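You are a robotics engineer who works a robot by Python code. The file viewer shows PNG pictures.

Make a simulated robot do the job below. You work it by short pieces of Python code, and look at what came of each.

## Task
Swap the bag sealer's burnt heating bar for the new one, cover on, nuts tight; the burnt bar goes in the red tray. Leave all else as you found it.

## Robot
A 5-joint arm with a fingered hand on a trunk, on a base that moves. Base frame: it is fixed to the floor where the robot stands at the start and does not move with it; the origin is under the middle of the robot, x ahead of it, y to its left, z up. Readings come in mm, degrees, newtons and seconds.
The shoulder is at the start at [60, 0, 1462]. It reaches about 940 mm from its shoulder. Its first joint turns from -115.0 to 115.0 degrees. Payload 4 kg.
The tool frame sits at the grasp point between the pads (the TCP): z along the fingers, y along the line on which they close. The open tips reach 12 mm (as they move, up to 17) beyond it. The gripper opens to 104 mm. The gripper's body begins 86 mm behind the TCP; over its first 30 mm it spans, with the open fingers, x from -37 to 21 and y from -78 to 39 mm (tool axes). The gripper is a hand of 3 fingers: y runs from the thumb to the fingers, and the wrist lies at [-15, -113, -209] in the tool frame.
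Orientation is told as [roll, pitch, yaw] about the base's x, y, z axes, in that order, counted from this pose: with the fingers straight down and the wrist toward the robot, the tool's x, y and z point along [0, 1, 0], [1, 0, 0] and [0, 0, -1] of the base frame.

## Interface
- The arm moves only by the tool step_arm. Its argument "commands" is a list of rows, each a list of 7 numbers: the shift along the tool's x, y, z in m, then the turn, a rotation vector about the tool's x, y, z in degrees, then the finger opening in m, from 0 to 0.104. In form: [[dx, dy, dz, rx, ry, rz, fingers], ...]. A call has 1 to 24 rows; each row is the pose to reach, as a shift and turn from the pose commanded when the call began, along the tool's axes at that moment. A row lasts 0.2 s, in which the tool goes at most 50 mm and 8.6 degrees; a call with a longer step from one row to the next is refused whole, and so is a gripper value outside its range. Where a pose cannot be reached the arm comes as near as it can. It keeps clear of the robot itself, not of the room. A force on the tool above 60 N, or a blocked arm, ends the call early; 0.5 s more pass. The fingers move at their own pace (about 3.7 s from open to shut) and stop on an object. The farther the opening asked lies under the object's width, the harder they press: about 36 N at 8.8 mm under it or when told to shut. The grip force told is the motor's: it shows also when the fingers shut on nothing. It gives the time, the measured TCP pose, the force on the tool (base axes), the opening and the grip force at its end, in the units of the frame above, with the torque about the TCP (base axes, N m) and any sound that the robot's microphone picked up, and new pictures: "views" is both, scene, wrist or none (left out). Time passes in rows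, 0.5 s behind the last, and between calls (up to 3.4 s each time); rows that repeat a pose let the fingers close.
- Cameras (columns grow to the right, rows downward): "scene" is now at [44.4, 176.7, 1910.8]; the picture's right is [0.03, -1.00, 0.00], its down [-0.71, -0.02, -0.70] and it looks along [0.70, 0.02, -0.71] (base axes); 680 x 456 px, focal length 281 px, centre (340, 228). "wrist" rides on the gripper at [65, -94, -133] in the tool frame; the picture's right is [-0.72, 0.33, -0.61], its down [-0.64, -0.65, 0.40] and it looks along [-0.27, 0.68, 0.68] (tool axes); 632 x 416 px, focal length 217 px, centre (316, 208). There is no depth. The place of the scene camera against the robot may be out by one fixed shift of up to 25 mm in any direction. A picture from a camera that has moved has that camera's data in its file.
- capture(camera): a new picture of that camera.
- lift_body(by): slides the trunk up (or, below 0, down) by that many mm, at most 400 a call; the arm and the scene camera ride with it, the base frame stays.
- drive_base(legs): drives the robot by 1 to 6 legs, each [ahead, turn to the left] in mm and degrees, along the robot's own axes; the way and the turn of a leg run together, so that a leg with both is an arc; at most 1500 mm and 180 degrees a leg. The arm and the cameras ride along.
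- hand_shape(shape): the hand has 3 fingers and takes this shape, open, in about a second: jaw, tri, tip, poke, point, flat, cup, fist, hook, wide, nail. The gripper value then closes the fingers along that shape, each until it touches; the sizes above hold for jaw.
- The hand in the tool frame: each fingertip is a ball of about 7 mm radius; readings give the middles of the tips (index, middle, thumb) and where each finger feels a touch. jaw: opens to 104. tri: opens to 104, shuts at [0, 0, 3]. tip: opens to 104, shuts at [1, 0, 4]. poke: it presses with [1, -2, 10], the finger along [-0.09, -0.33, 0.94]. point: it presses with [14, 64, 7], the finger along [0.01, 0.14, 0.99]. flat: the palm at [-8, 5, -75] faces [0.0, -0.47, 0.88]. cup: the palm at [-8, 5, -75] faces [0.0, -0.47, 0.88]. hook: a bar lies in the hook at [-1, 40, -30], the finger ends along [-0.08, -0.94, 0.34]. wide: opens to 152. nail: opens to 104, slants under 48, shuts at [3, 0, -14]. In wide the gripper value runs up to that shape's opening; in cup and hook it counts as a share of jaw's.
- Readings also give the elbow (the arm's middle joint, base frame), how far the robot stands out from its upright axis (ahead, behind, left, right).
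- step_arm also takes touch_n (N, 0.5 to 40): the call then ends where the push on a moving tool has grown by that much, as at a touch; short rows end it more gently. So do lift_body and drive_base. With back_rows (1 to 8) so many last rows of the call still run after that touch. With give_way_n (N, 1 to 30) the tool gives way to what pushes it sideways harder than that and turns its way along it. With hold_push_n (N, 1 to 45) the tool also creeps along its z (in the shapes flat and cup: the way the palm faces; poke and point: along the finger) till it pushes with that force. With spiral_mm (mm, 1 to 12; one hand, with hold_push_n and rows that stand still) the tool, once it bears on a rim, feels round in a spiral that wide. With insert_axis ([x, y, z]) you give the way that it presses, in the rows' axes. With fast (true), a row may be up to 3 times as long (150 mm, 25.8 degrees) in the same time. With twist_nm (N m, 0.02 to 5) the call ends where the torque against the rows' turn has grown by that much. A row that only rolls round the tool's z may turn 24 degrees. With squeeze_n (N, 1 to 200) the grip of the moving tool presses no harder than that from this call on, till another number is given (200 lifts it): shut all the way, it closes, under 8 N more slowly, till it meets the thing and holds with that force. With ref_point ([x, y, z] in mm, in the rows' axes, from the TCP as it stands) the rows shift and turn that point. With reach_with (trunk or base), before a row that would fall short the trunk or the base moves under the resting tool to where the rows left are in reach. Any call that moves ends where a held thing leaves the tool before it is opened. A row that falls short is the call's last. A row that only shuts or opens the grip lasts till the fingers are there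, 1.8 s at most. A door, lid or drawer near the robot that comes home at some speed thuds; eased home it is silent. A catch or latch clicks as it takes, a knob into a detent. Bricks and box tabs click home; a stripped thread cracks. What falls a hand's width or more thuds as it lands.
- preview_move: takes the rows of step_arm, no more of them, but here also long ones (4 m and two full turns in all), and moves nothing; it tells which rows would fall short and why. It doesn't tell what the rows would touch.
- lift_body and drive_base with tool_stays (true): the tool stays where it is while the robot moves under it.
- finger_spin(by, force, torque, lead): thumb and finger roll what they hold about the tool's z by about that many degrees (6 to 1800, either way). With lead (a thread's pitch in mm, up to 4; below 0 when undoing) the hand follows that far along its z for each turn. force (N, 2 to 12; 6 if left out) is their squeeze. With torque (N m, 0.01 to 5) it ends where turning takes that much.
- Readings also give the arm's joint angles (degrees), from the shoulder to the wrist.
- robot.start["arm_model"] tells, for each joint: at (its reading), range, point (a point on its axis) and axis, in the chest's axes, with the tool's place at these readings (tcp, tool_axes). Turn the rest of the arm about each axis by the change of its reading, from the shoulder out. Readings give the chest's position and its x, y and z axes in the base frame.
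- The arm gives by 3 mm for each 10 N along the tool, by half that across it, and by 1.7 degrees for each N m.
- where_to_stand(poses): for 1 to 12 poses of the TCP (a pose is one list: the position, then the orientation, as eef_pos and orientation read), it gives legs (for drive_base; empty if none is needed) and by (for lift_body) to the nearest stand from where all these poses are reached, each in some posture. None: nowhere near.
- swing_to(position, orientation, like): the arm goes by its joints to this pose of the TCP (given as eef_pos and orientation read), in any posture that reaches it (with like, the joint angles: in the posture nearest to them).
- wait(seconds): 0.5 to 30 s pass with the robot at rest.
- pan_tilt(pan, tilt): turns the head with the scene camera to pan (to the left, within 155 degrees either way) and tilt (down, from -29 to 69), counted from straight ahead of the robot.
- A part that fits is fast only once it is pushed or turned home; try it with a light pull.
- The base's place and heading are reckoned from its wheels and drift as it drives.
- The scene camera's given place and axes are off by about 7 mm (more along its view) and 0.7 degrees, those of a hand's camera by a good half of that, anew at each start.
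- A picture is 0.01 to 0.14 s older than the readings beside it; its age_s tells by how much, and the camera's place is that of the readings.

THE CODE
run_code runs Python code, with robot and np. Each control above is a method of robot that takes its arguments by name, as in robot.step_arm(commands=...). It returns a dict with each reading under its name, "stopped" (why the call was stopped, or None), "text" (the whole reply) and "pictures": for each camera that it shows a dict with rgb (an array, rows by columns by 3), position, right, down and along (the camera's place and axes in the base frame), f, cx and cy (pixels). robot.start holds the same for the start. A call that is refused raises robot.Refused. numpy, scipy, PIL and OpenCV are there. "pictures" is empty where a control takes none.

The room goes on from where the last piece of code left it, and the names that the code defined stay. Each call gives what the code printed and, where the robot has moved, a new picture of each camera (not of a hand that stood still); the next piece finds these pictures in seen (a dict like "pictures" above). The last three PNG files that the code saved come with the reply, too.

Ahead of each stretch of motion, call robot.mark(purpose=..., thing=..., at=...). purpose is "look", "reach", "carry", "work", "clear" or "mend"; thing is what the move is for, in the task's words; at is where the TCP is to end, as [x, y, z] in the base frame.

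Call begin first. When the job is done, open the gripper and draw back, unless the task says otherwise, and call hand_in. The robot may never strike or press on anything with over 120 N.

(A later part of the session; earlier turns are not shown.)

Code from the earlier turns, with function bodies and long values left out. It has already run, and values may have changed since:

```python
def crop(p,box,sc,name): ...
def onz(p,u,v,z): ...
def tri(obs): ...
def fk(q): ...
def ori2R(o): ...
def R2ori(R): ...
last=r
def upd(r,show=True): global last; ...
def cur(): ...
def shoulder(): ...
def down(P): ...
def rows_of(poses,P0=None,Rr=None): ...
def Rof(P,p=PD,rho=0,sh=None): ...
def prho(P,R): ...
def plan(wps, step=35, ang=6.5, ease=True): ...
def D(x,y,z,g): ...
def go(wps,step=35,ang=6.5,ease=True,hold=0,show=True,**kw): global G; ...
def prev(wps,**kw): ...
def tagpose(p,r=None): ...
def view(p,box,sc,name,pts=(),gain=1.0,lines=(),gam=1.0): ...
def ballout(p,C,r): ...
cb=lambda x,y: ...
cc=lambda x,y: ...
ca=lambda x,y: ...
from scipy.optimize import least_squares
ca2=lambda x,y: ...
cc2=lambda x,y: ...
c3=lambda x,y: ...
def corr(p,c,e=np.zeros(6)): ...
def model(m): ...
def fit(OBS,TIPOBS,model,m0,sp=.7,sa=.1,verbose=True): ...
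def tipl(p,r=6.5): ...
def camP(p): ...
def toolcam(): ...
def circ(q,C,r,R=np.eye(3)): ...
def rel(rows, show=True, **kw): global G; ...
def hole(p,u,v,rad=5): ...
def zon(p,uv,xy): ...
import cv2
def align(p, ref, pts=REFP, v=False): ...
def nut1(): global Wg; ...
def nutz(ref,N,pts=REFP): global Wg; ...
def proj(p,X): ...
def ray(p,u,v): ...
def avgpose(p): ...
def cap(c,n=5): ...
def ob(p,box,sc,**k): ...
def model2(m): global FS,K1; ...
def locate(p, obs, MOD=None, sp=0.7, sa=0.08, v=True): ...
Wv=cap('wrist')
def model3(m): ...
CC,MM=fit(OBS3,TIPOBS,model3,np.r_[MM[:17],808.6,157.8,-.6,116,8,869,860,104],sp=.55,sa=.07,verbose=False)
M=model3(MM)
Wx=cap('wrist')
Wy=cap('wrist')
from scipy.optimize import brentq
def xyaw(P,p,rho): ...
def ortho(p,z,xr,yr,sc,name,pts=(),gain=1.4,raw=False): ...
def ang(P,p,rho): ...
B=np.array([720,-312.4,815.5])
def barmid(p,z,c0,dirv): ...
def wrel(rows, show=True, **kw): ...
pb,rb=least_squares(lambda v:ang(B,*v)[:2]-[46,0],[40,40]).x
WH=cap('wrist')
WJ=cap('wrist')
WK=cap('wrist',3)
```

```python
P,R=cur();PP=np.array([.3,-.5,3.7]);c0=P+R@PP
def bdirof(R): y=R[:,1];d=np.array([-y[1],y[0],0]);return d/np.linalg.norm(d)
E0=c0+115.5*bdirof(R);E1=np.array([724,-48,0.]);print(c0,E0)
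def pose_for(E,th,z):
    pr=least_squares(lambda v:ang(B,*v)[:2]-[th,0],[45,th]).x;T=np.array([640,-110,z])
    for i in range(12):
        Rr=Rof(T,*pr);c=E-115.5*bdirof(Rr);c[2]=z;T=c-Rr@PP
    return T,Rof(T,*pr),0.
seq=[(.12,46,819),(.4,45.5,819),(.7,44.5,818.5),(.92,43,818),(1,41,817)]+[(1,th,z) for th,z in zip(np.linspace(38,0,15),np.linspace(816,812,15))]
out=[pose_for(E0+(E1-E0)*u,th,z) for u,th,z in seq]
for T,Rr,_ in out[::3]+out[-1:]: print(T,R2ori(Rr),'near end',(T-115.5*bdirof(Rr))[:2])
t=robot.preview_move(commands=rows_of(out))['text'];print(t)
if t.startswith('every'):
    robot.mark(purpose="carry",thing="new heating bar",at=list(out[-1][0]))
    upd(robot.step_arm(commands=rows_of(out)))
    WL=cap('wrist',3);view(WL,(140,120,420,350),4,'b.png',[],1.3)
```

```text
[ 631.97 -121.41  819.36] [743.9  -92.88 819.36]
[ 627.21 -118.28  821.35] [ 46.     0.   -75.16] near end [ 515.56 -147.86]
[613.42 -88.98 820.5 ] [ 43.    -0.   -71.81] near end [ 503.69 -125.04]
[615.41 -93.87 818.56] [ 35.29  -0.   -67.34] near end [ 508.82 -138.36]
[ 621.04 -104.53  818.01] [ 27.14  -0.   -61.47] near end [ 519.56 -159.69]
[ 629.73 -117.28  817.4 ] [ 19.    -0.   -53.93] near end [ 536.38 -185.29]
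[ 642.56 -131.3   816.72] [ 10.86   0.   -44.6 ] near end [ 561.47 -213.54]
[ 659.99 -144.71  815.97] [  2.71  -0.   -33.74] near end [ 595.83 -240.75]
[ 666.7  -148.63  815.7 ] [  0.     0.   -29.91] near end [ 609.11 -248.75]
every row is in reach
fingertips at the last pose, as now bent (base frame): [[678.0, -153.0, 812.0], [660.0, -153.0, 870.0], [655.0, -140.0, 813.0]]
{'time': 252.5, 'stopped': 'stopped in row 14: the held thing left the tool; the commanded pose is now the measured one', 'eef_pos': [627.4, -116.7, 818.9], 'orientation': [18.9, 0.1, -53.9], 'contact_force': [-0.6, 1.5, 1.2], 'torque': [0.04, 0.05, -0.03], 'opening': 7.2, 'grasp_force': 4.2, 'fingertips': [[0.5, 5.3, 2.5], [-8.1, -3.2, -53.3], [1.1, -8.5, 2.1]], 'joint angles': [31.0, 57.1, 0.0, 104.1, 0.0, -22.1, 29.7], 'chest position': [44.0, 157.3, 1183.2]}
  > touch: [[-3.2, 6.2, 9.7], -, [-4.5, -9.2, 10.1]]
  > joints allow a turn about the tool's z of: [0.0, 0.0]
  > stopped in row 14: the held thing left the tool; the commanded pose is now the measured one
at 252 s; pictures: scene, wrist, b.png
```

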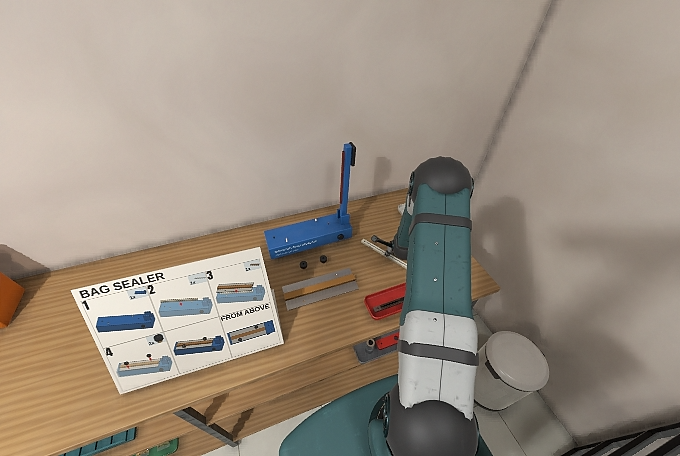

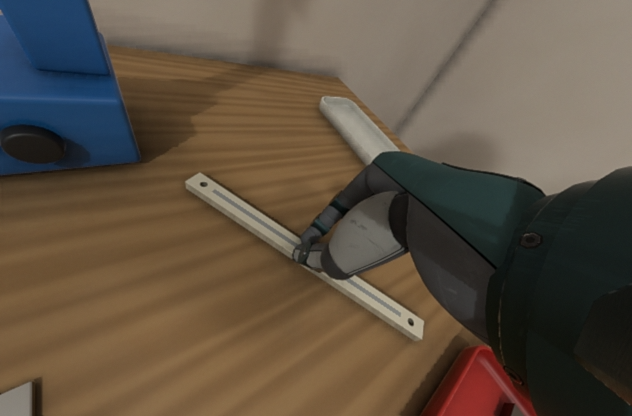

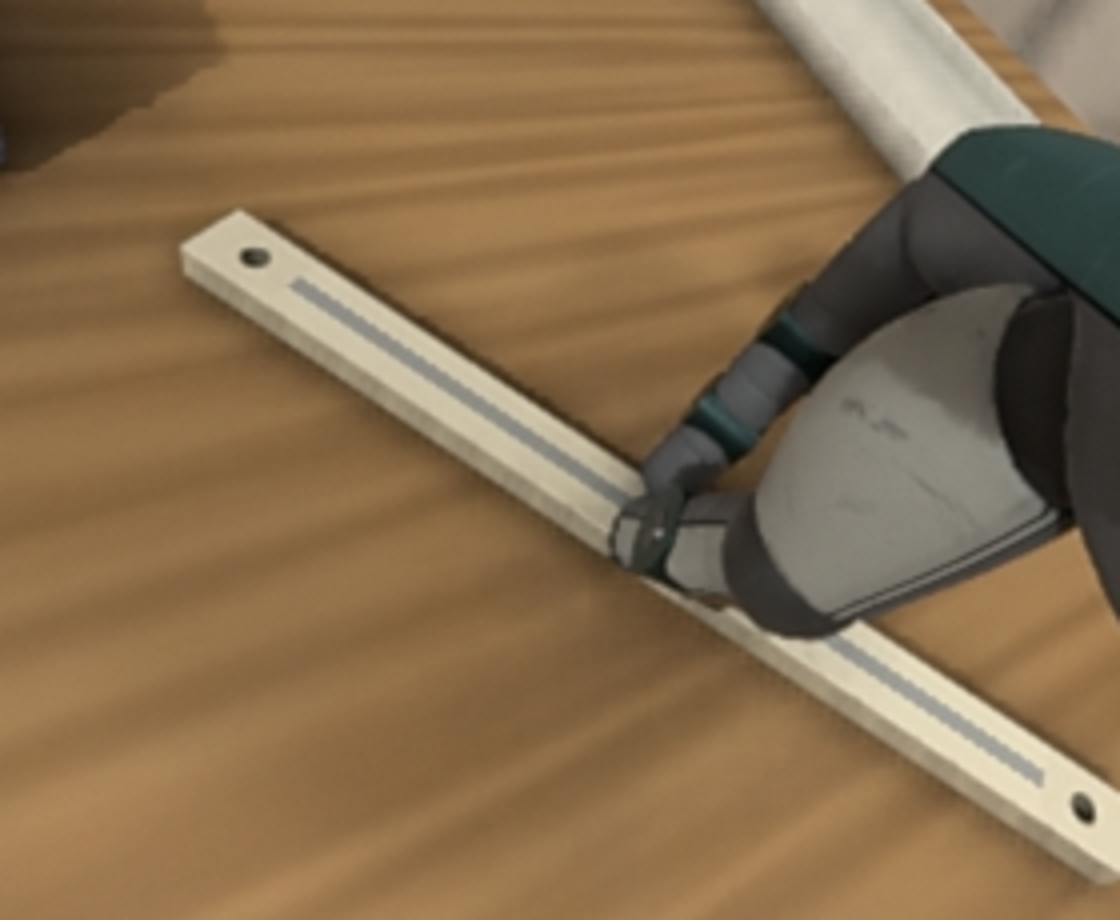

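```python
def barfrom(p,uvs,z=809.):
    q=corr(p,CC);us=[hole(p,*hole(p,*u,5.5),5.2) for u in uvs]
    H=np.array([onz(q,*u,z) for u in us]);d=H[0]-H[1];L=np.linalg.norm(d)
    print('holes',H,'mid',H.mean(0),'len',L,'dir',np.degrees(np.arctan2(d[1],d[0])));return H.mean(0),d/L
BM,bdir=barfrom(WL,[(204,184.3),(410.8,321.8)])
th=brentq(lambda t:bdirof(Rof(BM,*least_squares(lambda v:ang(B,*v)[:2]-[t,0],[45,t]).x))@[-bdir[1],bdir[0],0],0,45);print(th)
th=min(th,21)
pr=least_squares(lambda v:ang(B,*v)[:2]-[th,0],[45,th]).x
off=cur()[0]-camP(WL)[0]
T=BM-Rof(BM,*pr)@PP+off;print(T,off)
robot.mark(purpose="mend",thing="new heating bar",at=list(T))
P=cur()[0]
out=[(P+[0,0,2],Rof(P,*prho(*cur())),10.),(np.array([T[0],T[1],821.5]),Rof(T,*pr),20.),(np.array([T[0],T[1],821.5]),Rof(T,*pr),26.)]
upd(robot.step_arm(commands=rows_of(out)));G=26
```

```text
holes [[ 718.4   -63.43  809.  ]
 [ 535.54 -166.78  809.  ]] mid [ 626.97 -115.1   809.  ] len 210.0527075791077 dir 29.47624829930019
25.45408514033108
[ 624.91 -116.65  812.77] [-1.01 -0.23  0.42]
{'time': 253.7, 'stopped': None, 'eef_pos': [626.0, -116.3, 821.5], 'orientation': [21.0, -0.1, -56.2], 'contact_force': [0.9, -1.2, 0.1], 'torque': [0.0, 0.02, -0.01], 'opening': 28.1, 'grasp_force': 0.0, 'fingertips': [[0.6, 20.4, 2.8], [-8.5, -3.3, -46.6], [-0.5, -21.6, 2.6]], 'joint angles': [31.1, 56.7, 0.0, 105.5, 0.0, -24.1, 32.5], 'chest position': [44.1, 157.1, 1183.1]}
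  > joints allow a turn about the tool's z of: [0.0, 0.0]
at 254 s; pictures: scene, wrist
```

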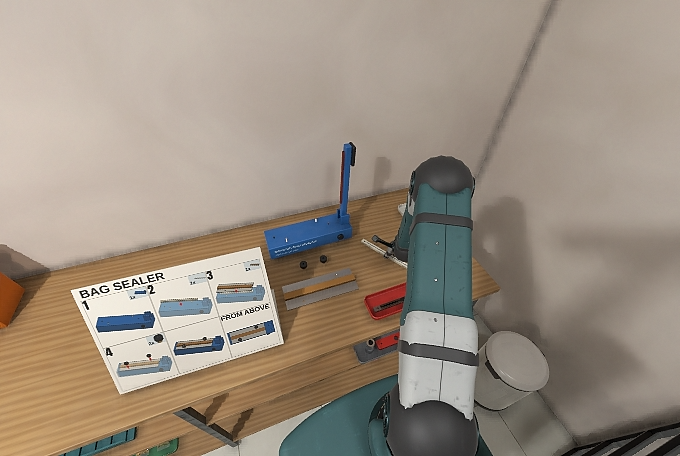

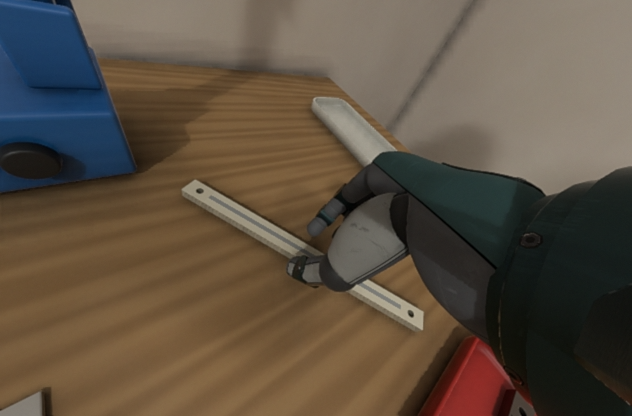

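```python
WM=cap('wrist',3);BM,bdir=barfrom(WM,[(199.5,190.5),(411,313.8)],810)
wrel([[-.5,0,-z,26] for z in np.arange(1.5,12.1,1.5)],touch_n=1.6)
wrel([[0,0,0,0],[0,0,0,0],[0,0,0,0]],squeeze_n=5)
if last['stopped']: wrel([[0,0,0,0]],squeeze_n=5)
WM=cap('wrist',3);print(camP(WM));view(WM,(140,120,440,350),4,'b.png',[],1.3)
```

```text
holes [[ 717.7   -63.16  810.  ]
 [ 536.66 -167.33  810.  ]] mid [ 627.18 -115.25  810.  ] len 208.86851716766506 dir 29.916195004625127
{'time': 255.8, 'stopped': "stopped in row 8: the force on the tool changed by as much as was asked; the commanded pose now lies on the row's line, as far along as the tool got", 'eef_pos': [625.1, -116.9, 811.9], 'orientation': [21.0, -0.1, -56.2], 'contact_force': [-0.2, 1.1, 1.9], 'torque': [0.03, 0.05, 0.01], 'opening': 27.4, 'grasp_force': 0.0, 'fingertips': [[-0.3, 20.7, 4.4], [-8.5, -3.3, -46.6], [-0.5, -21.6, 2.6]], 'joint angles': [31.2, 58.0, 0.0, 105.0, 0.0, -24.9, 32.4], 'chest position': [44.0, 157.2, 1183.2]}
  > touch: [-, -, [-4.8, -22.8, 12.0]]
  > joints allow a turn about the tool's z of: [0.0, 0.0]
  > stopped in row 8: the force on the tool changed by as much as was asked; the commanded pose now lies on the row's line, as far along as the tool got
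{'time': 257.2, 'stopped': None, 'eef_pos': [624.8, -116.9, 811.8], 'orientation': [21.0, -0.1, -56.2], 'contact_force': [1.0, -0.5, 1.1], 'torque': [-0.01, 0.03, 0.0], 'opening': 10.7, 'grasp_force': 2.6, 'fingertips': [[1.0, 12.9, 3.9], [-7.6, -3.4, -51.6], [0.9, -13.6, 3.2]], 'joint angles': [31.2, 58.0, 0.0, 105.1, 0.0, -24.9, 32.4], 'chest position': [44.0, 157.2, 1183.2]}
  > mean force: [-0.35, -0.23, 2.0]
  > touch: [[0.3, 7.2, 3.8], -, [-1.2, -9.7, 6.4]]
  > joints allow a turn about the tool's z of: [0.0, 0.0]
(array([ 624.81, -116.95,  812.31]), array([ 20.95,  -0.08, -56.24]))
at 257 s; pictures: scene, wrist, b.png
```

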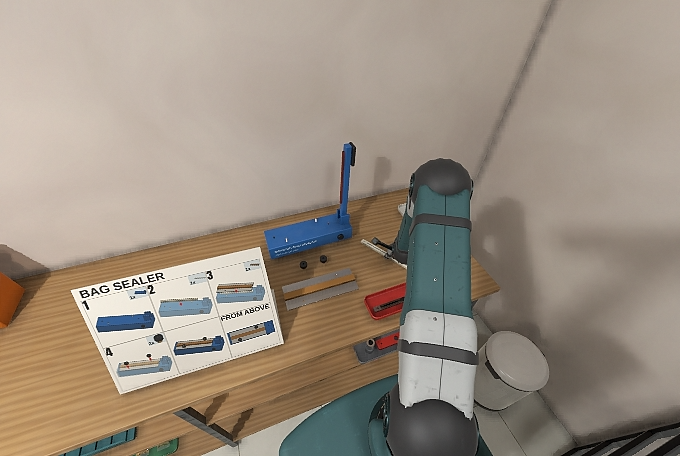

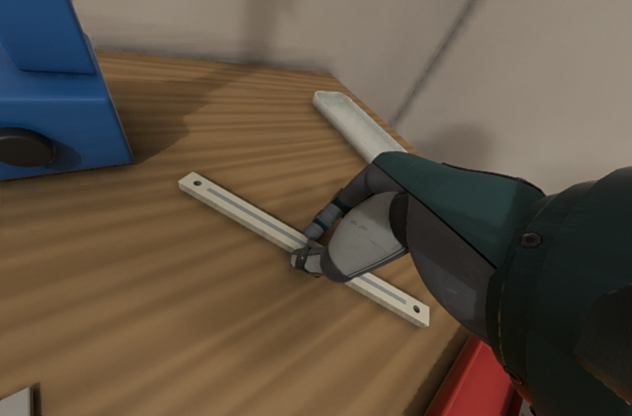

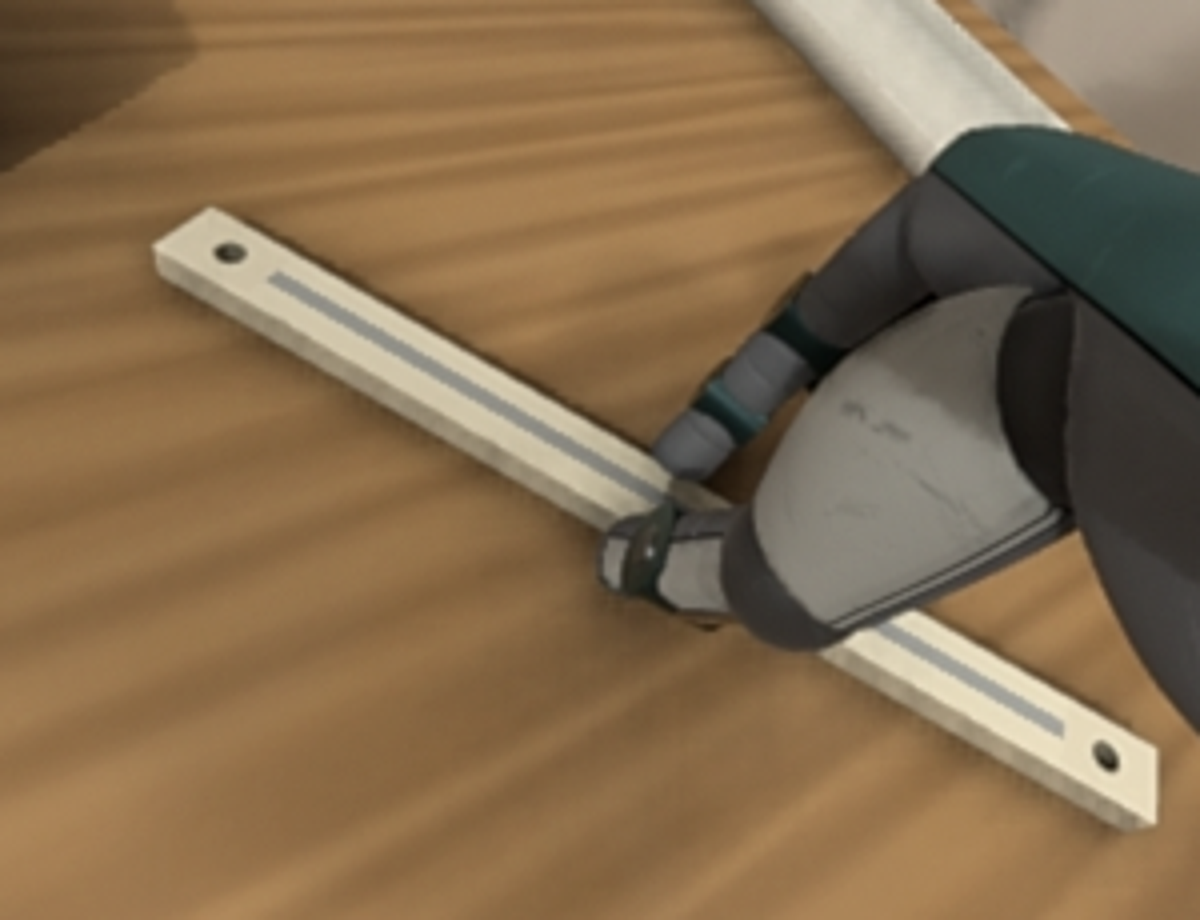

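```python
P,R=cur();c0=P+R@PP;E0=c0+115.5*bdirof(R);E1=E0+[7,8,0];print(E0)
out=[]
for u in np.linspace(0,1,10)[1:]:
    th=21*(1-u);T,Rr,_=pose_for(E0+(E1-E0)*u,th,809)
    T[2]=P[2]+.7+(4.5*np.sin(np.radians(th))+11.8*np.cos(np.radians(th)))-12.63;out.append((T,Rr,0.))
print(out[-1][0],(T-115.5*bdirof(Rr))[:2])
robot.mark(purpose="carry",thing="new heating bar",at=list(out[-1][0]))
upd(robot.step_arm(commands=rows_of(out)))
WN=cap('wrist');view(WN,(140,120,440,350),4,'b.png',[],1.3);print(camP(WN))
```

```text
[721.84 -51.34 808.45]
[ 672.55 -144.54  811.67] [ 615.98 -245.24]
{'time': 259.5, 'stopped': None, 'eef_pos': [672.9, -145.2, 813.3], 'orientation': [0.0, 0.1, -29.3], 'contact_force': [0.4, 0.6, 2.3], 'torque': [0.0, -0.01, -0.01], 'opening': 10.9, 'grasp_force': 2.8, 'fingertips': [[1.0, 12.9, 3.9], [-8.2, -3.2, -52.6], [0.9, -13.6, 3.2]], 'joint angles': [29.7, 62.2, 0.0, 87.1, 0.0, -6.2, 0.0], 'chest position': [44.0, 157.2, 1183.2]}
  > touch: [[1.9, 10.4, 6.5], -, [0.4, -8.2, 3.9]]
  > joints allow a turn about the tool's z of: [0.0, 0.0]
(array([ 673.2 , -144.97,  812.33]), array([ -0.03,   0.07, -29.3 ]))
at 260 s; pictures: scene, wrist, b.png
```

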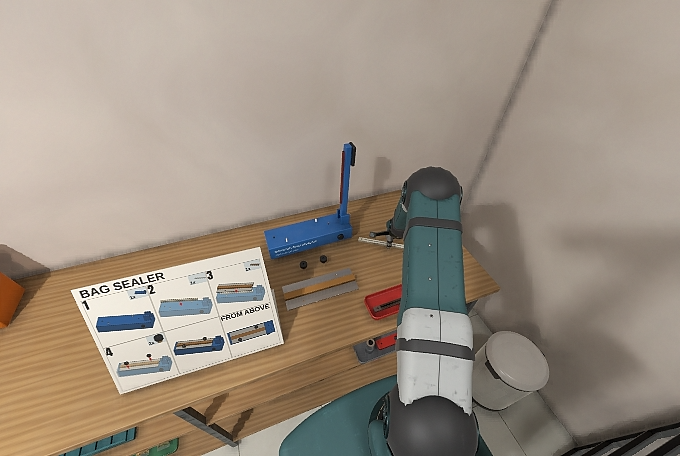

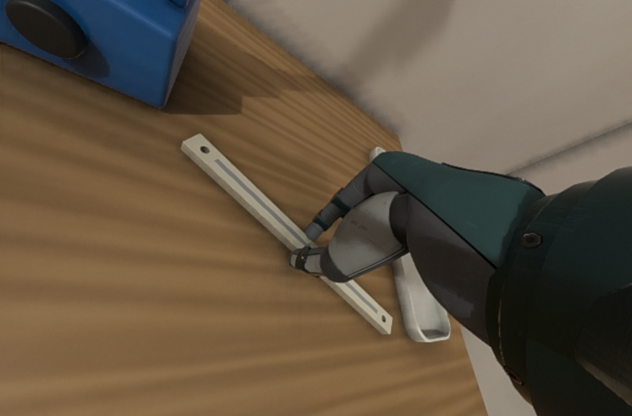

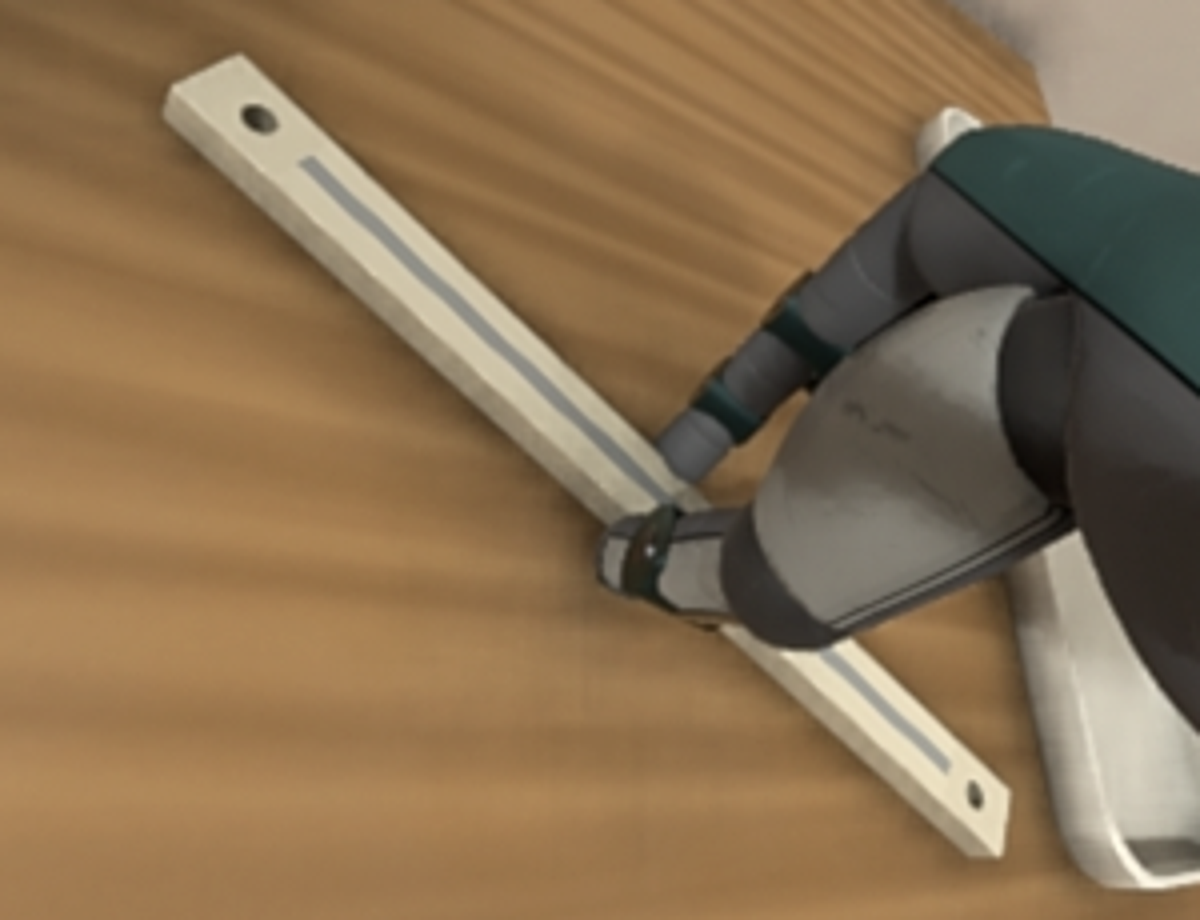

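```python
BM,bdir=barfrom(WN,[(204.8,149.7),(383.8,318.6)],810)
Pc,oc=camP(WN);Rc=ori2R(oc);d=Rc.T@(BM-Pc);print('bar mid in tool',d)
robot.mark(purpose="reach",thing="new heating bar",at=[673,-144,812])
rel([[0,0,0,22],[0,0,0,30]],show=False)
rel([[0,0,-6,40],[.5,0,-13,50]],show=False)
if last['stopped']: print(last['stopped'],last['eef_pos'])
if cur()[0][2]>820:
    upd(robot.hand_shape(shape='jaw'),False);G=104.
    WO_=cap('wrist',3);q=corr(WO_,CC)
    BM,bdir=barfrom(WO_,[proj(q,BM+104*bdir),proj(q,BM-104*bdir)],810)
    Pc,oc=camP(WO_);Rc=ori2R(oc);d=Rc.T@(BM-Pc);print('bar mid in tool',d)
    dx,dy=d[0]+1.3,d[1]+.3
    rel([[dx*u,dy*u,4*u,28] for u in np.linspace(.1,1,11)],show=False)
    rel([[0,0,z,28] for z in np.arange(1.5,13.6,1.5)],touch_n=1.6)
    WP=cap('wrist');view(WP,(140,120,440,350),4,'b.png',[],1.3);print(camP(WP))
```

```text
holes [[ 732.    -56.85  810.  ]
 [ 614.75 -228.78  810.  ]] mid [ 673.38 -142.81  810.  ] len 208.1019296723411 dir 55.70679084513709
bar mid in tool [ 1.97 -0.9   2.33]
holes [[ 731.25  -56.46  810.  ]
 [ 614.3  -228.51  810.  ]] mid [ 672.77 -142.49  810.  ] len 208.0320380899849 dir 55.79308933036421
bar mid in tool [ 1.02 -1.01 14.54]
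{'time': 270.5, 'stopped': "stopped in row 8: the force on the tool changed by as much as was asked; the commanded pose now lies on the row's line, as far along as the tool got", 'eef_pos': [674.4, -141.1, 812.5], 'orientation': [0.2, 0.1, -29.2], 'contact_force': [0.2, 0.1, 0.8], 'torque': [0.0, 0.0, -0.02], 'opening': 28.6, 'grasp_force': 0.1, 'fingertips': [[5.9, 21.5, 4.5], [-10.4, 21.2, 3.6], [-0.5, -22.0, 2.7]], 'joint angles': [29.4, 62.2, 0.0, 87.2, 0.0, -6.4, 0.3], 'chest position': [44.1, 157.2, 1183.1]}
  > touch: [[10.5, 22.4, 12.5], -, -]
  > joints allow a turn about the tool's z of: [0.0, 0.0]
  > stopped in row 8: the force on the tool changed by as much as was asked; the commanded pose now lies on the row's line, as far along as the tool got
(array([ 674.36, -142.27,  812.28]), array([  0.16,   0.04, -29.32]))
at 270 s; pictures: scene, wrist, b.png
```

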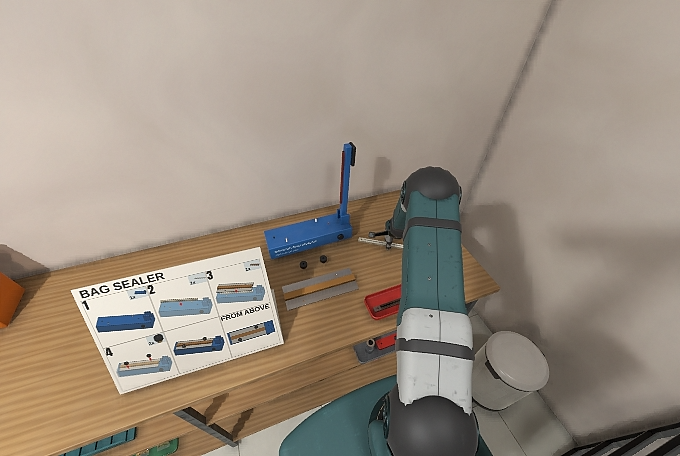

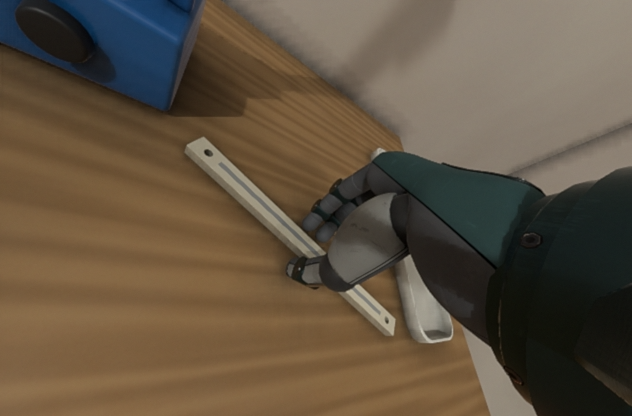

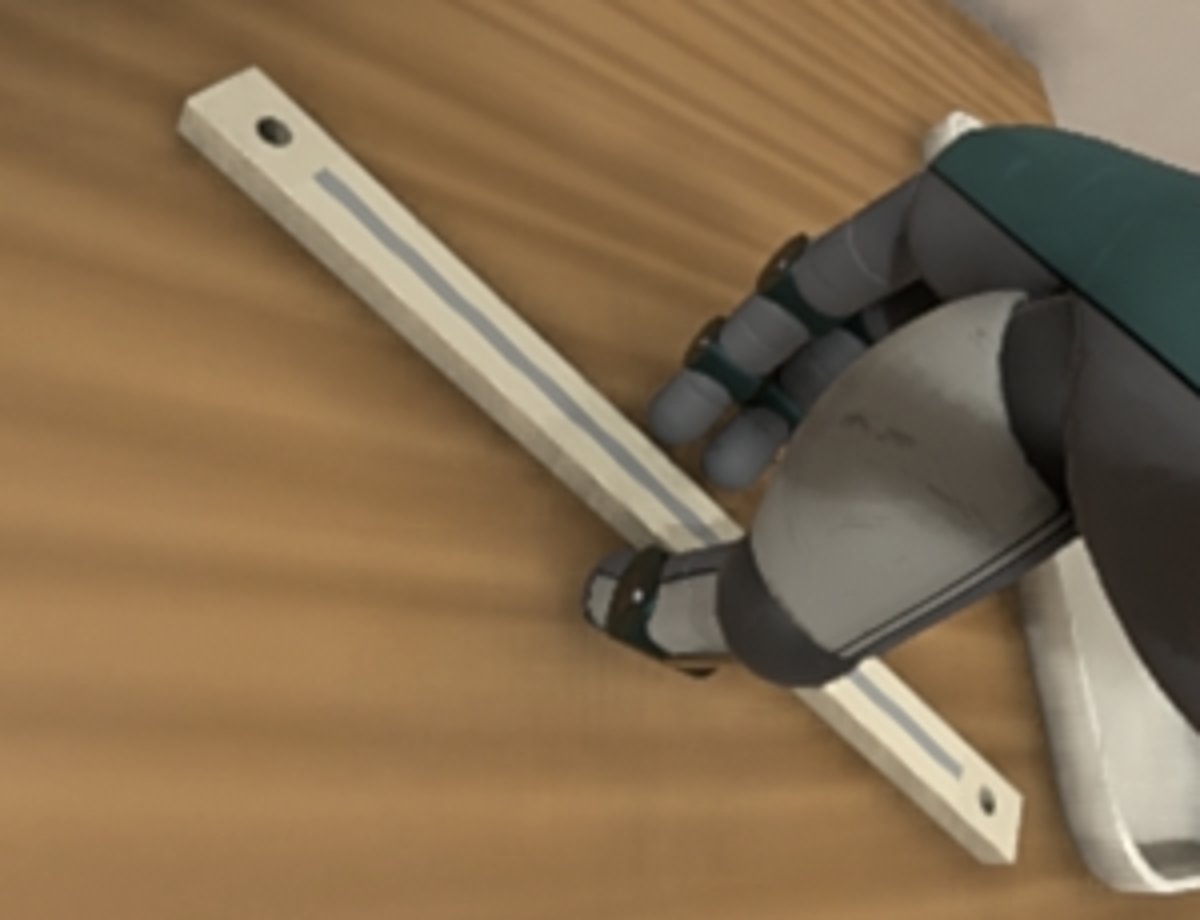

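```python
def barintool(p,u1,u2,zs=2.3):
    tc=toolcam();us=[hole(p,*hole(p,*u,6),5.2) for u in(u1,u2)]
    (o,d1),(_,d2)=ray(tc,*us[0]),ray(tc,*us[1])
    f=lambda t:[np.linalg.norm(t[0]*d1-t[1]*d2)-208.1,(o+(t[0]*d1+t[1]*d2)/2)[2]-zs]
    t=least_squares(f,[(zs-o[2])/d1[2],(zs-o[2])/d2[2]]).x;H=np.array([o+t[0]*d1,o+t[1]*d2]);d=H[0]-H[1]
    print('px',np.array(us).ravel(),'flat',[onz(tc,*u,zs) for u in us],'\n fit',H.ravel(),'mid',H.mean(0),'skew',np.degrees(d[1]/d[0]),'tilt',np.degrees(d[2]/d[0]));return H
rel([[0,0,.3,0],[0,0,.3,0]],squeeze_n=12)
if last['stopped']: rel([[0,0,0,0],[0,0,0,0]],squeeze_n=12)
WQ=cap('wrist');view(WQ,(140,120,440,350),4,'a.png',[],1.3)
robot.mark(purpose="carry",thing="new heating bar",at=[808,160,872])
rel([[0,0,-z,0] for z in (2,5,10,16)])
WR=cap('wrist');view(WR,(140,120,440,350),4,'b.png',[],1.3)
print('burnt seated');barintool(Wx,(199,158.5),(387,310.5));
```

```text
{'time': 272.0, 'stopped': None, 'eef_pos': [674.6, -141.1, 812.8], 'orientation': [0.2, 0.1, -29.2], 'contact_force': [-0.4, 0.1, 2.0], 'torque': [0.0, -0.02, -0.03], 'opening': 9.1, 'grasp_force': 12.1, 'fingertips': [[6.4, 11.0, 3.6], [-11.2, 10.8, 3.8], [-0.8, -15.2, 3.1]], 'joint angles': [29.4, 62.2, 0.0, 87.2, 0.0, -6.4, 0.4], 'chest position': [43.9, 157.2, 1183.2]}
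  > touch: [[7.1, 8.3, 6.2], [-10.6, 4.8, 4.1], [-0.1, -10.0, 3.1]]
  > joints allow a turn about the tool's z of: [0.0, 0.0]
{'time': 273.2, 'stopped': None, 'eef_pos': [675.4, -143.6, 828.7], 'orientation': [0.1, 0.1, -29.2], 'contact_force': [0.0, 1.3, -0.7], 'torque': [-0.01, -0.01, 0.01], 'opening': 8.8, 'grasp_force': 12.0, 'fingertips': [[6.3, 10.9, 5.0], [-11.2, 10.8, 3.8], [-0.8, -15.2, 3.1]], 'joint angles': [29.5, 60.1, 0.0, 88.2, 0.0, -5.2, 0.2], 'chest position': [44.2, 157.1, 1183.1]}
  > touch: [[6.3, 5.6, 4.8], [-11.3, 6.2, 3.8], [-1.7, -10.2, 3.6]]
  > joints allow a turn about the tool's z of: [0.0, 0.0]
burnt seated
px [198.   158.17 387.94 311.65] flat [array([103.57,  -1.01,   2.3 ]), array([-106.19,   -0.55,    2.3 ])] 
 fit [ 104.07    0.27    4.09 -103.98   -1.83    0.51] mid [ 0.04 -0.78  2.3 ] skew 0.5789898675326012 tilt 0.9844154287762009
at 273 s; pictures: scene, wrist, a.png, b.png
```

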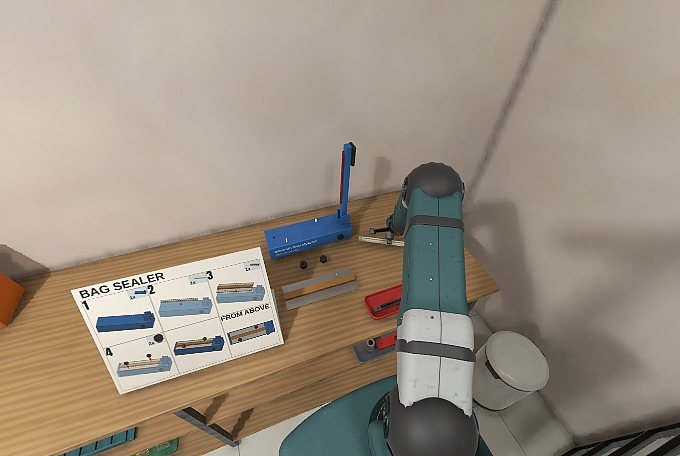

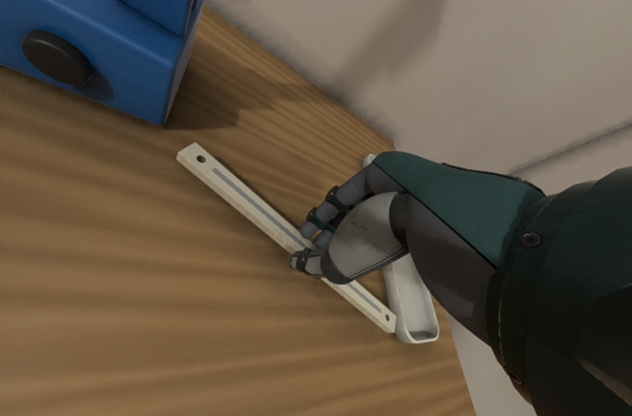

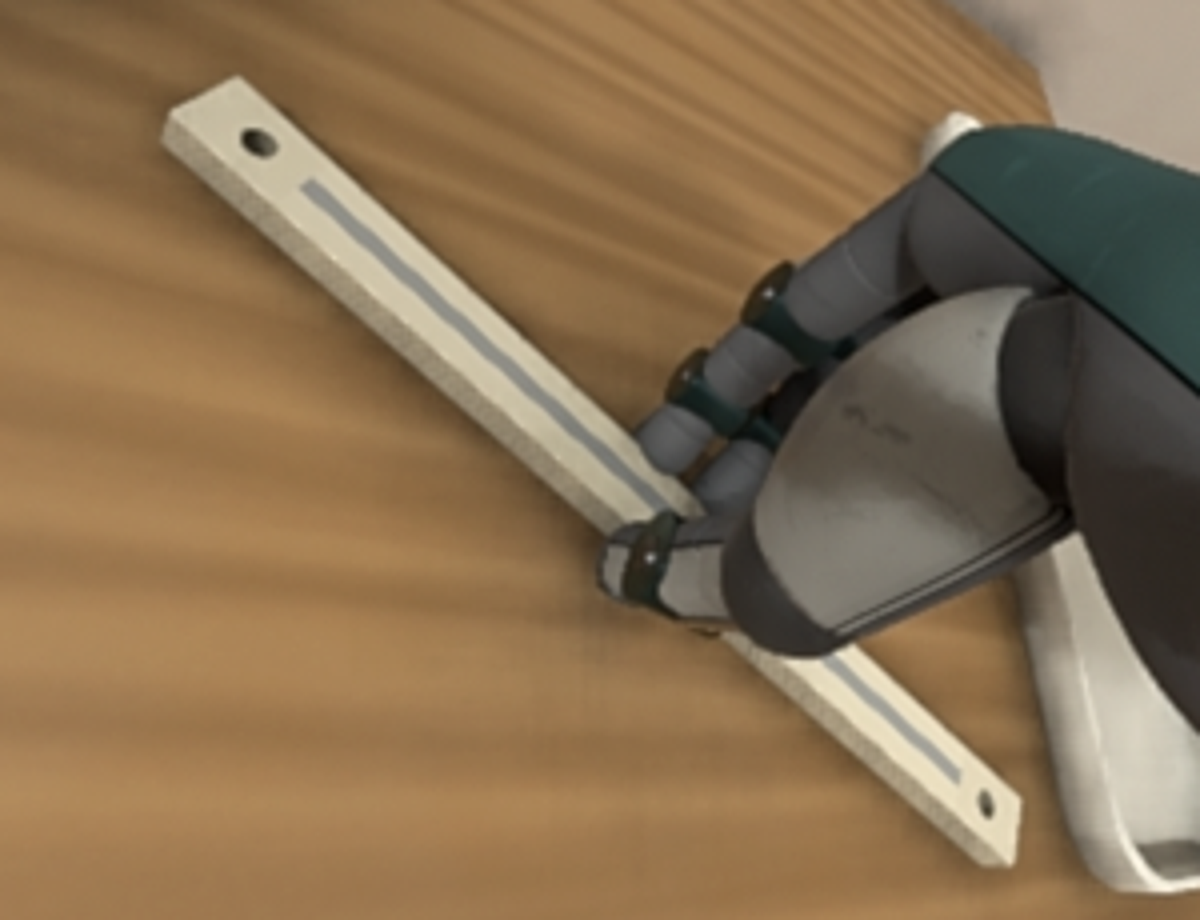

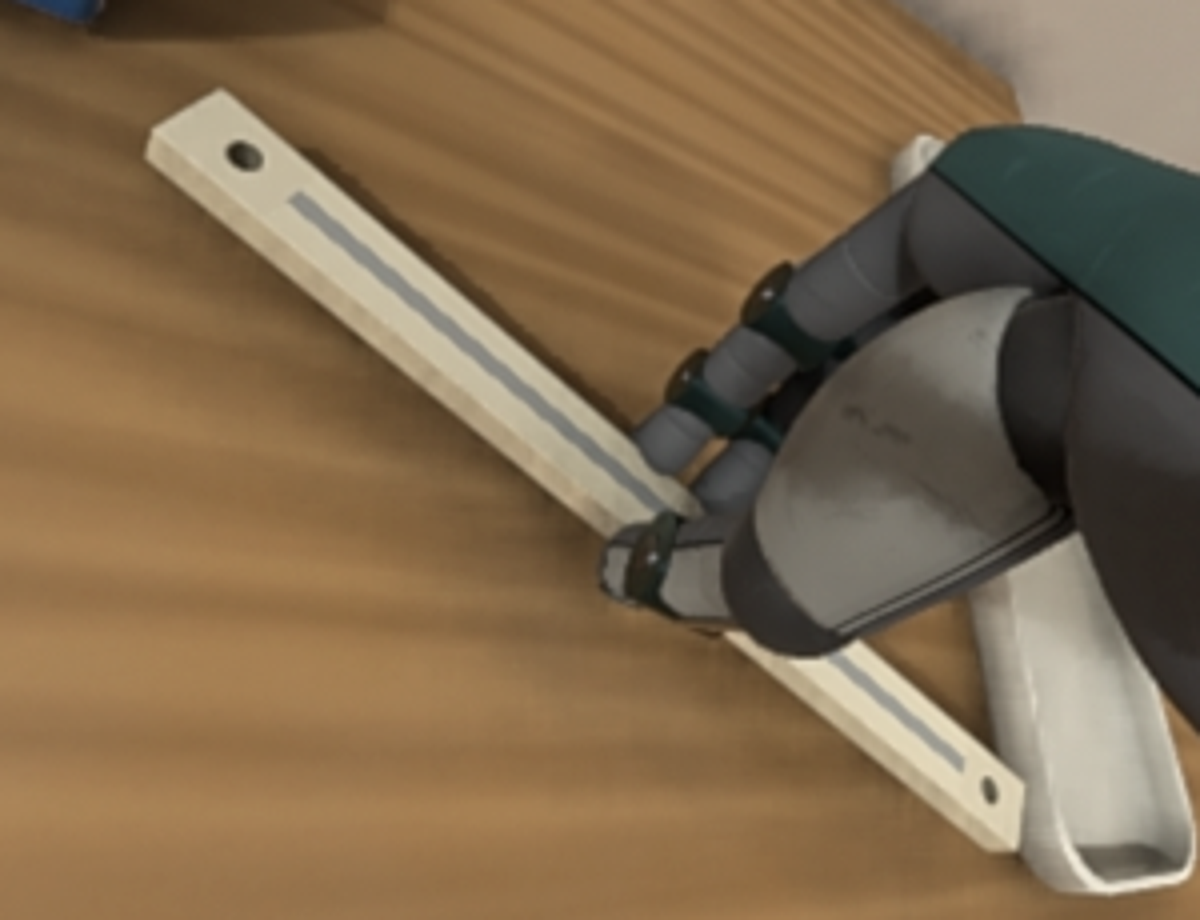

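```python
go([D(668,-128,872,0),D(688,15,905,0),D(745,148,906,0),D(808,160,897,0)],step=28)
WS=cap('wrist');print(camP(WS))
view(WS,(165,130,245,260),8,'a.png',[],1.5);view(WS,(340,280,420,345),12,'b.png',[],1.5)
view(Wy,(165,130,245,260),8,'c.png',[],1.5)
```

```text
{'time': 277.7, 'stopped': None, 'eef_pos': [808.7, 160.6, 894.9], 'orientation': [0.0, 0.0, -1.0], 'contact_force': [-0.2, -0.6, -0.5], 'torque': [0.01, -0.02, -0.03], 'opening': 8.9, 'grasp_force': 12.1, 'fingertips': [[6.3, 10.9, 5.0], [-11.2, 10.8, 3.8], [-0.8, -15.2, 3.1]], 'joint angles': [1.3, 58.9, 0.0, 75.5, 0.0, 8.6, 0.1], 'chest position': [44.2, 157.3, 1183.2]}
  > touch: [[6.4, 7.0, 4.9], [-11.0, 5.6, 3.8], [0.1, -10.0, 4.0]]
  > joints allow a turn about the tool's z of: [0.0, 0.0]
(array([807.43, 160.97, 895.52]), array([ 0.02,  0.05, -1.05]))
at 278 s; pictures: scene, wrist, a.png, b.png, c.png
```

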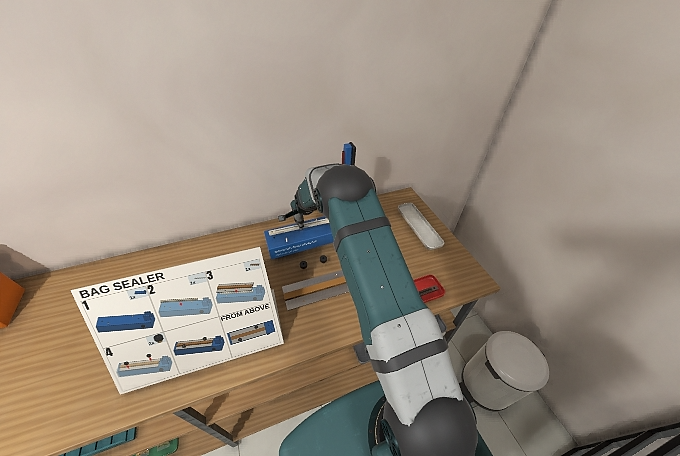

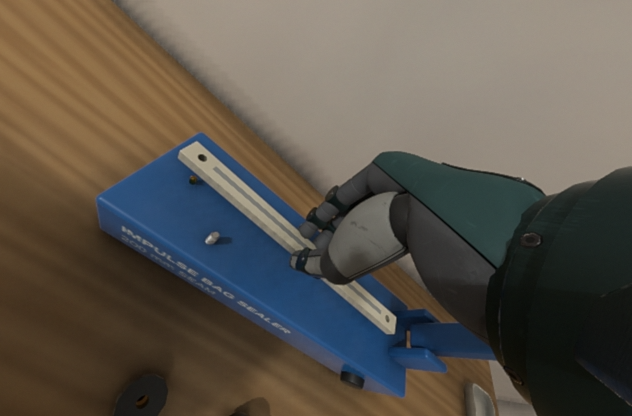

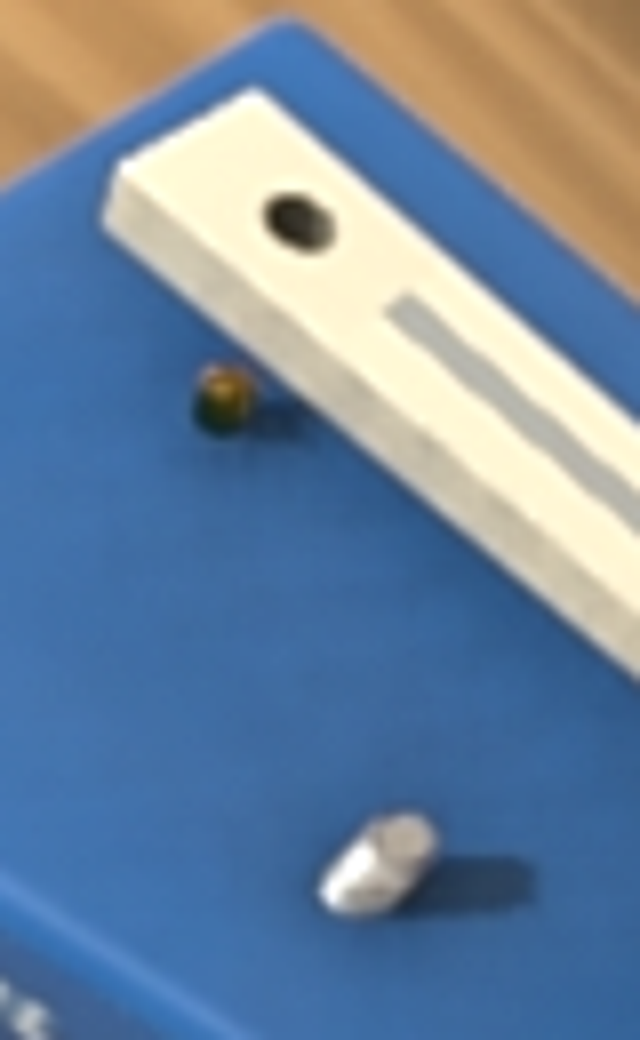

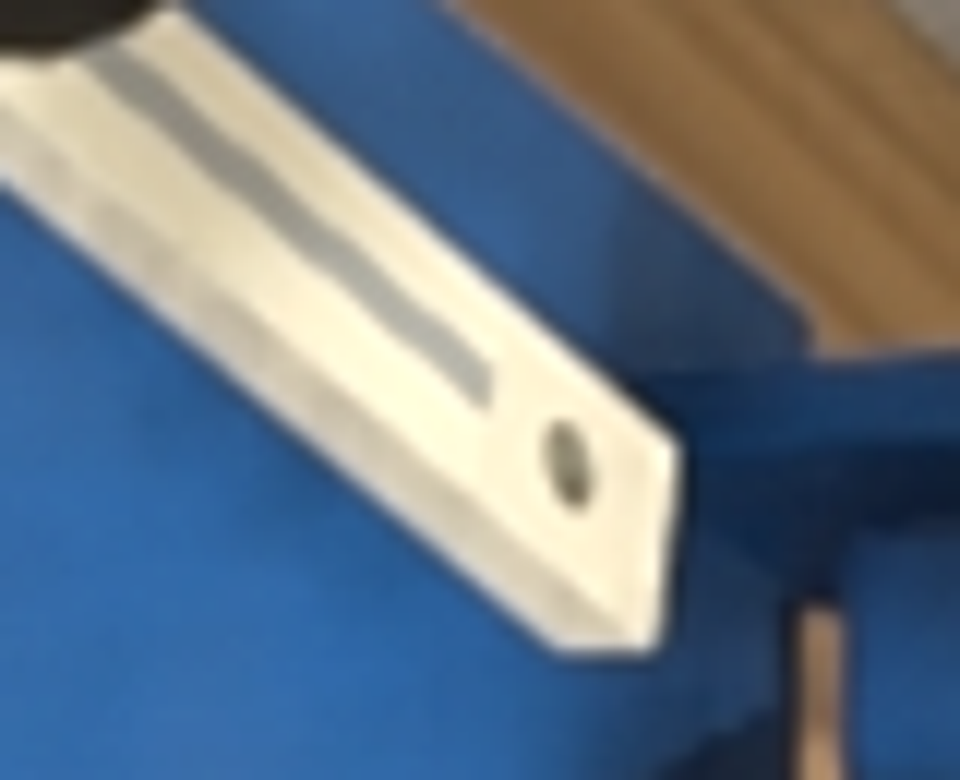

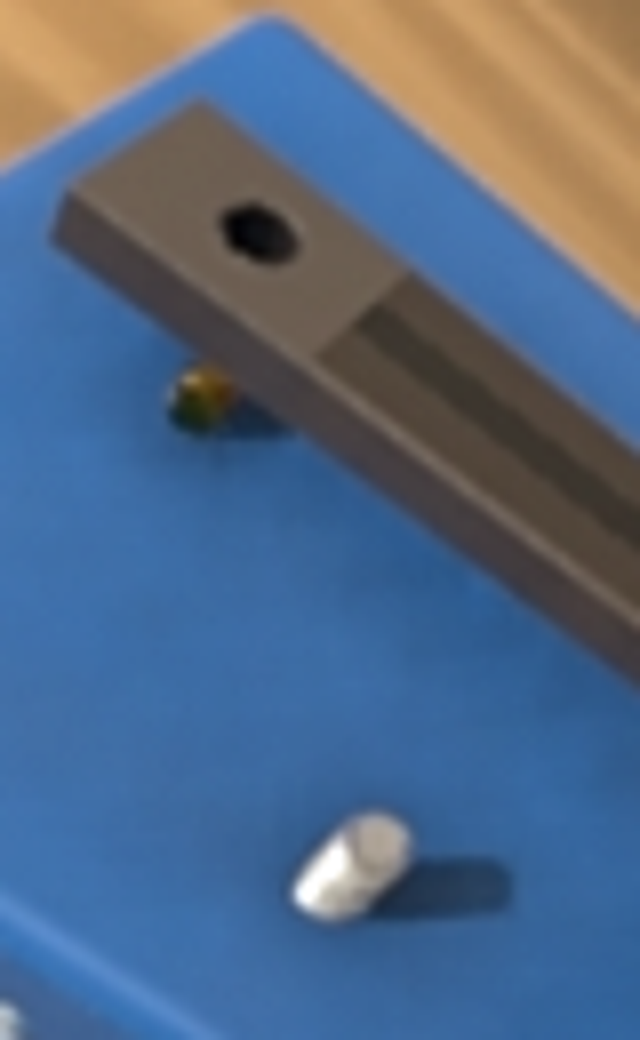

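```python
from scipy.ndimage import map_coordinates,gaussian_filter
def hole2(p,u,v,rmin=1.2,rmax=6.5):
    g=p['rgb'].astype(float).mean(2);u,v=hole(p,u,v,6);u,v=hole(p,u,v,5.2)
    for it in range(3):
        pts=[];rr=np.arange(rmin,rmax,.05)
        for t in np.linspace(0,2*np.pi,48,endpoint=False):
            pr=map_coordinates(g,[v+rr*np.sin(t)-.5,u+rr*np.cos(t)-.5],order=3);k=np.argmax(np.gradient(pr));pts.append([u+rr[k]*np.cos(t),v+rr[k]*np.sin(t)])
        (u,v),ax,a=cv2.fitEllipse(np.float32(pts))
    return np.array([u,v])
tc=toolcam()
def barfit(p,uv,mid=None,tilt=None,name=''):
    us=[hole2(p,*u) for u in uv];(o,d1),(_,d2)=ray(tc,*us[0]),ray(tc,*us[1])
    def f(t):
        a,b=o+t[0]*d1,o+t[1]*d2;r=[(np.linalg.norm(a-b)-208.1)*10]
        if tilt is not None: r+=[(a-b)[2]-208*np.radians(tilt)]
        if mid is not None: r+=[((a+b)[0]/2-mid[0])/.2,((a+b)[2]/2-mid[2])/.5]
        return r
    t=least_squares(f,[170,230]).x;H=np.array([o+t[0]*d1,o+t[1]*d2]);d=H[0]-H[1]
    print(name,'px',np.array(us).ravel(),'mid',H.mean(0),'skew %.2f tilt %.2f'%(np.degrees(d[1]/d[0]),np.degrees(d[2]/d[0])));return H
HQ=barfit(WQ,[(204.8,155.7),(386.7,321)],tilt=-camP(WQ)[1][0],name='flat')
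HR=barfit(WR,[(201,159),(387.5,317.5)],mid=HQ.mean(0),name='lifted')
HS=barfit(WS,[(202.4,157.8),(387.5,318.7)],mid=HQ.mean(0),name='now')
qy=corr(Wy,CC)
def onx(q,u,v,x): o,d=ray(q,u,v);return o+d*(x-o[0])/d[0]
SP=[onz(qy,199,133,861),onz(qy,94,199,860),onz(qy,97,227,801),onz(qy,401,398,860),onz(qy,209,238,868),onx(qy,125,231,761),onx(qy,160,253,761),onx(qy,205,280,760.5),onx(qy,245,307,760),onx(qy,280,331,760),onx(qy,349,381,750),onz(qy,441,372,905)]
def track(p,ref,qr,pts,sa=.12,v=True,win=15):
    qp=corr(p,CC);f=lambda im:np.clip(128+1.5*(im[...,0].astype(float)-im[...,2]*.9+.3*(im[...,1]-100.)),0,255).astype(np.uint8)
    a=np.float32([proj(qr,X)-.5 for X in pts]);b0=np.float32([proj(qp,X)-.5 for X in pts])
    b,st,_=cv2.calcOpticalFlowPyrLK(f(ref['rgb']),f(p['rgb']),a,b0.copy(),winSize=(win,win),maxLevel=1,flags=cv2.OPTFLOW_USE_INITIAL_FLOW,criteria=(3,50,.001))
    so=least_squares(lambda e:np.r_[np.concatenate([proj(corr(p,CC,e),X)-.5-u for X,u in zip(pts,b)])/.25,e[:3]/3,e[3:]/sa],np.zeros(6),loss='soft_l1')
    if v: print('corr',so.x,'res',so.fun[:-6]*.25)
    P,o=camP(corr(p,np.zeros(6),so.x));return P,ori2R(o),corr(p,CC,so.x)
PS,RS,qS=track(WS,Wy,qy,SP[1:]);Px,Rx,qx=track(Wx,Wy,qy,SP[1:]);Pv,Rv,qv=track(Wv,Wy,qy,SP[1:])
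print('now',PS,R2ori(RS),'holes',[PS+RS@h for h in HS])
print('seated tool',Px,R2ori(Rx))
print('burnt holes x',onz(qx,140+236/4,120+153.5/4,870),onz(qx,140+987/4,120+764/4,870))
print('burnt holes v',onz(qv,140+340/7,125+373/7,870),onz(qv,290+513/7,240+510/7,870))
for z in(867,868,869): print('pins',z,onz(qv,140+338/7,125+381/7,z),onz(qS,165+233/8,130+382/8,z),'|',onz(qv,290+508/7,240+508/7,z),onz(qy,140+906/4,120+774/4,z))
view(Wy,(350,300,380,330),25,'a.png',[proj(qy,M['hr']-[0,0,z]) for z in (2,9)],2)
```

```text
flat px [204.83 155.77 386.56 321.1 ] mid [-1.78 -2.99  2.  ] skew 3.76 tilt -0.18
lifted px [201.3  159.16 387.41 317.61] mid [-1.91 -2.82  2.63] skew 2.00 tilt 0.35
now px [202.53 157.91 387.33 318.63] mid [-1.85 -2.78  2.3 ] skew 2.58 tilt 0.23
corr [-1.12  0.51  0.37  0.04 -0.06 -0.05] res [ 0.11  0.11 -0.12 -0.3  -0.05 -0.   -0.05  0.04 -0.04  0.02  0.02  0.02
  0.03  0.03  0.04  0.05 -0.28 -0.03  0.2  -0.01  0.06 -0.07]
corr [-0.7  -0.12  0.04 -0.08 -0.06 -0.08] res [ 0.34 -0.12 -0.08 -0.42 -0.15 -0.3   0.03  0.04  0.1   0.36 -0.16  0.07
 -0.05  0.04 -0.53  0.1  -1.38  0.02  1.18  0.29  0.39 -0.22]
corr [-1.19 -0.15  0.    0.12 -0.06 -0.2 ] res [-0.07 -0.    0.11  0.15 -0.05 -0.01 -0.08  0.01 -0.15 -0.13  0.04 -0.02
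 -0.04 -0.02  0.24  0.1   0.23  0.    0.02 -0.05 -0.09 -0.01]
now [806.35 161.67 895.83] [ 0.04  0.08 -0.96] holes [array([809.97, 263.71, 893.18]), array([797.11,  56.02, 893.89])]
seated tool [807.38 159.74 872.29] [-0.21  0.12 -0.85]
burnt holes x [808.   262.71 870.  ] [805.25  54.89 870.  ]
burnt holes v [809.19 262.57 870.  ] [805.29  54.45 870.  ]
pins 867 [810.   262.73 867.  ] [809.23 262.84 867.  ] | [806.79  52.49 867.  ] [806.43  53.14 867.  ]
pins 868 [809.41 262.5  868.  ] [808.61 262.63 868.  ] | [806.22  53.5  868.  ] [805.84  54.19 868.  ]
pins 869 [808.82 262.28 869.  ] [808.   262.42 869.  ] | [805.64  54.51 869.  ] [805.25  55.24 869.  ]
at 278 s; pictures: a.png
```

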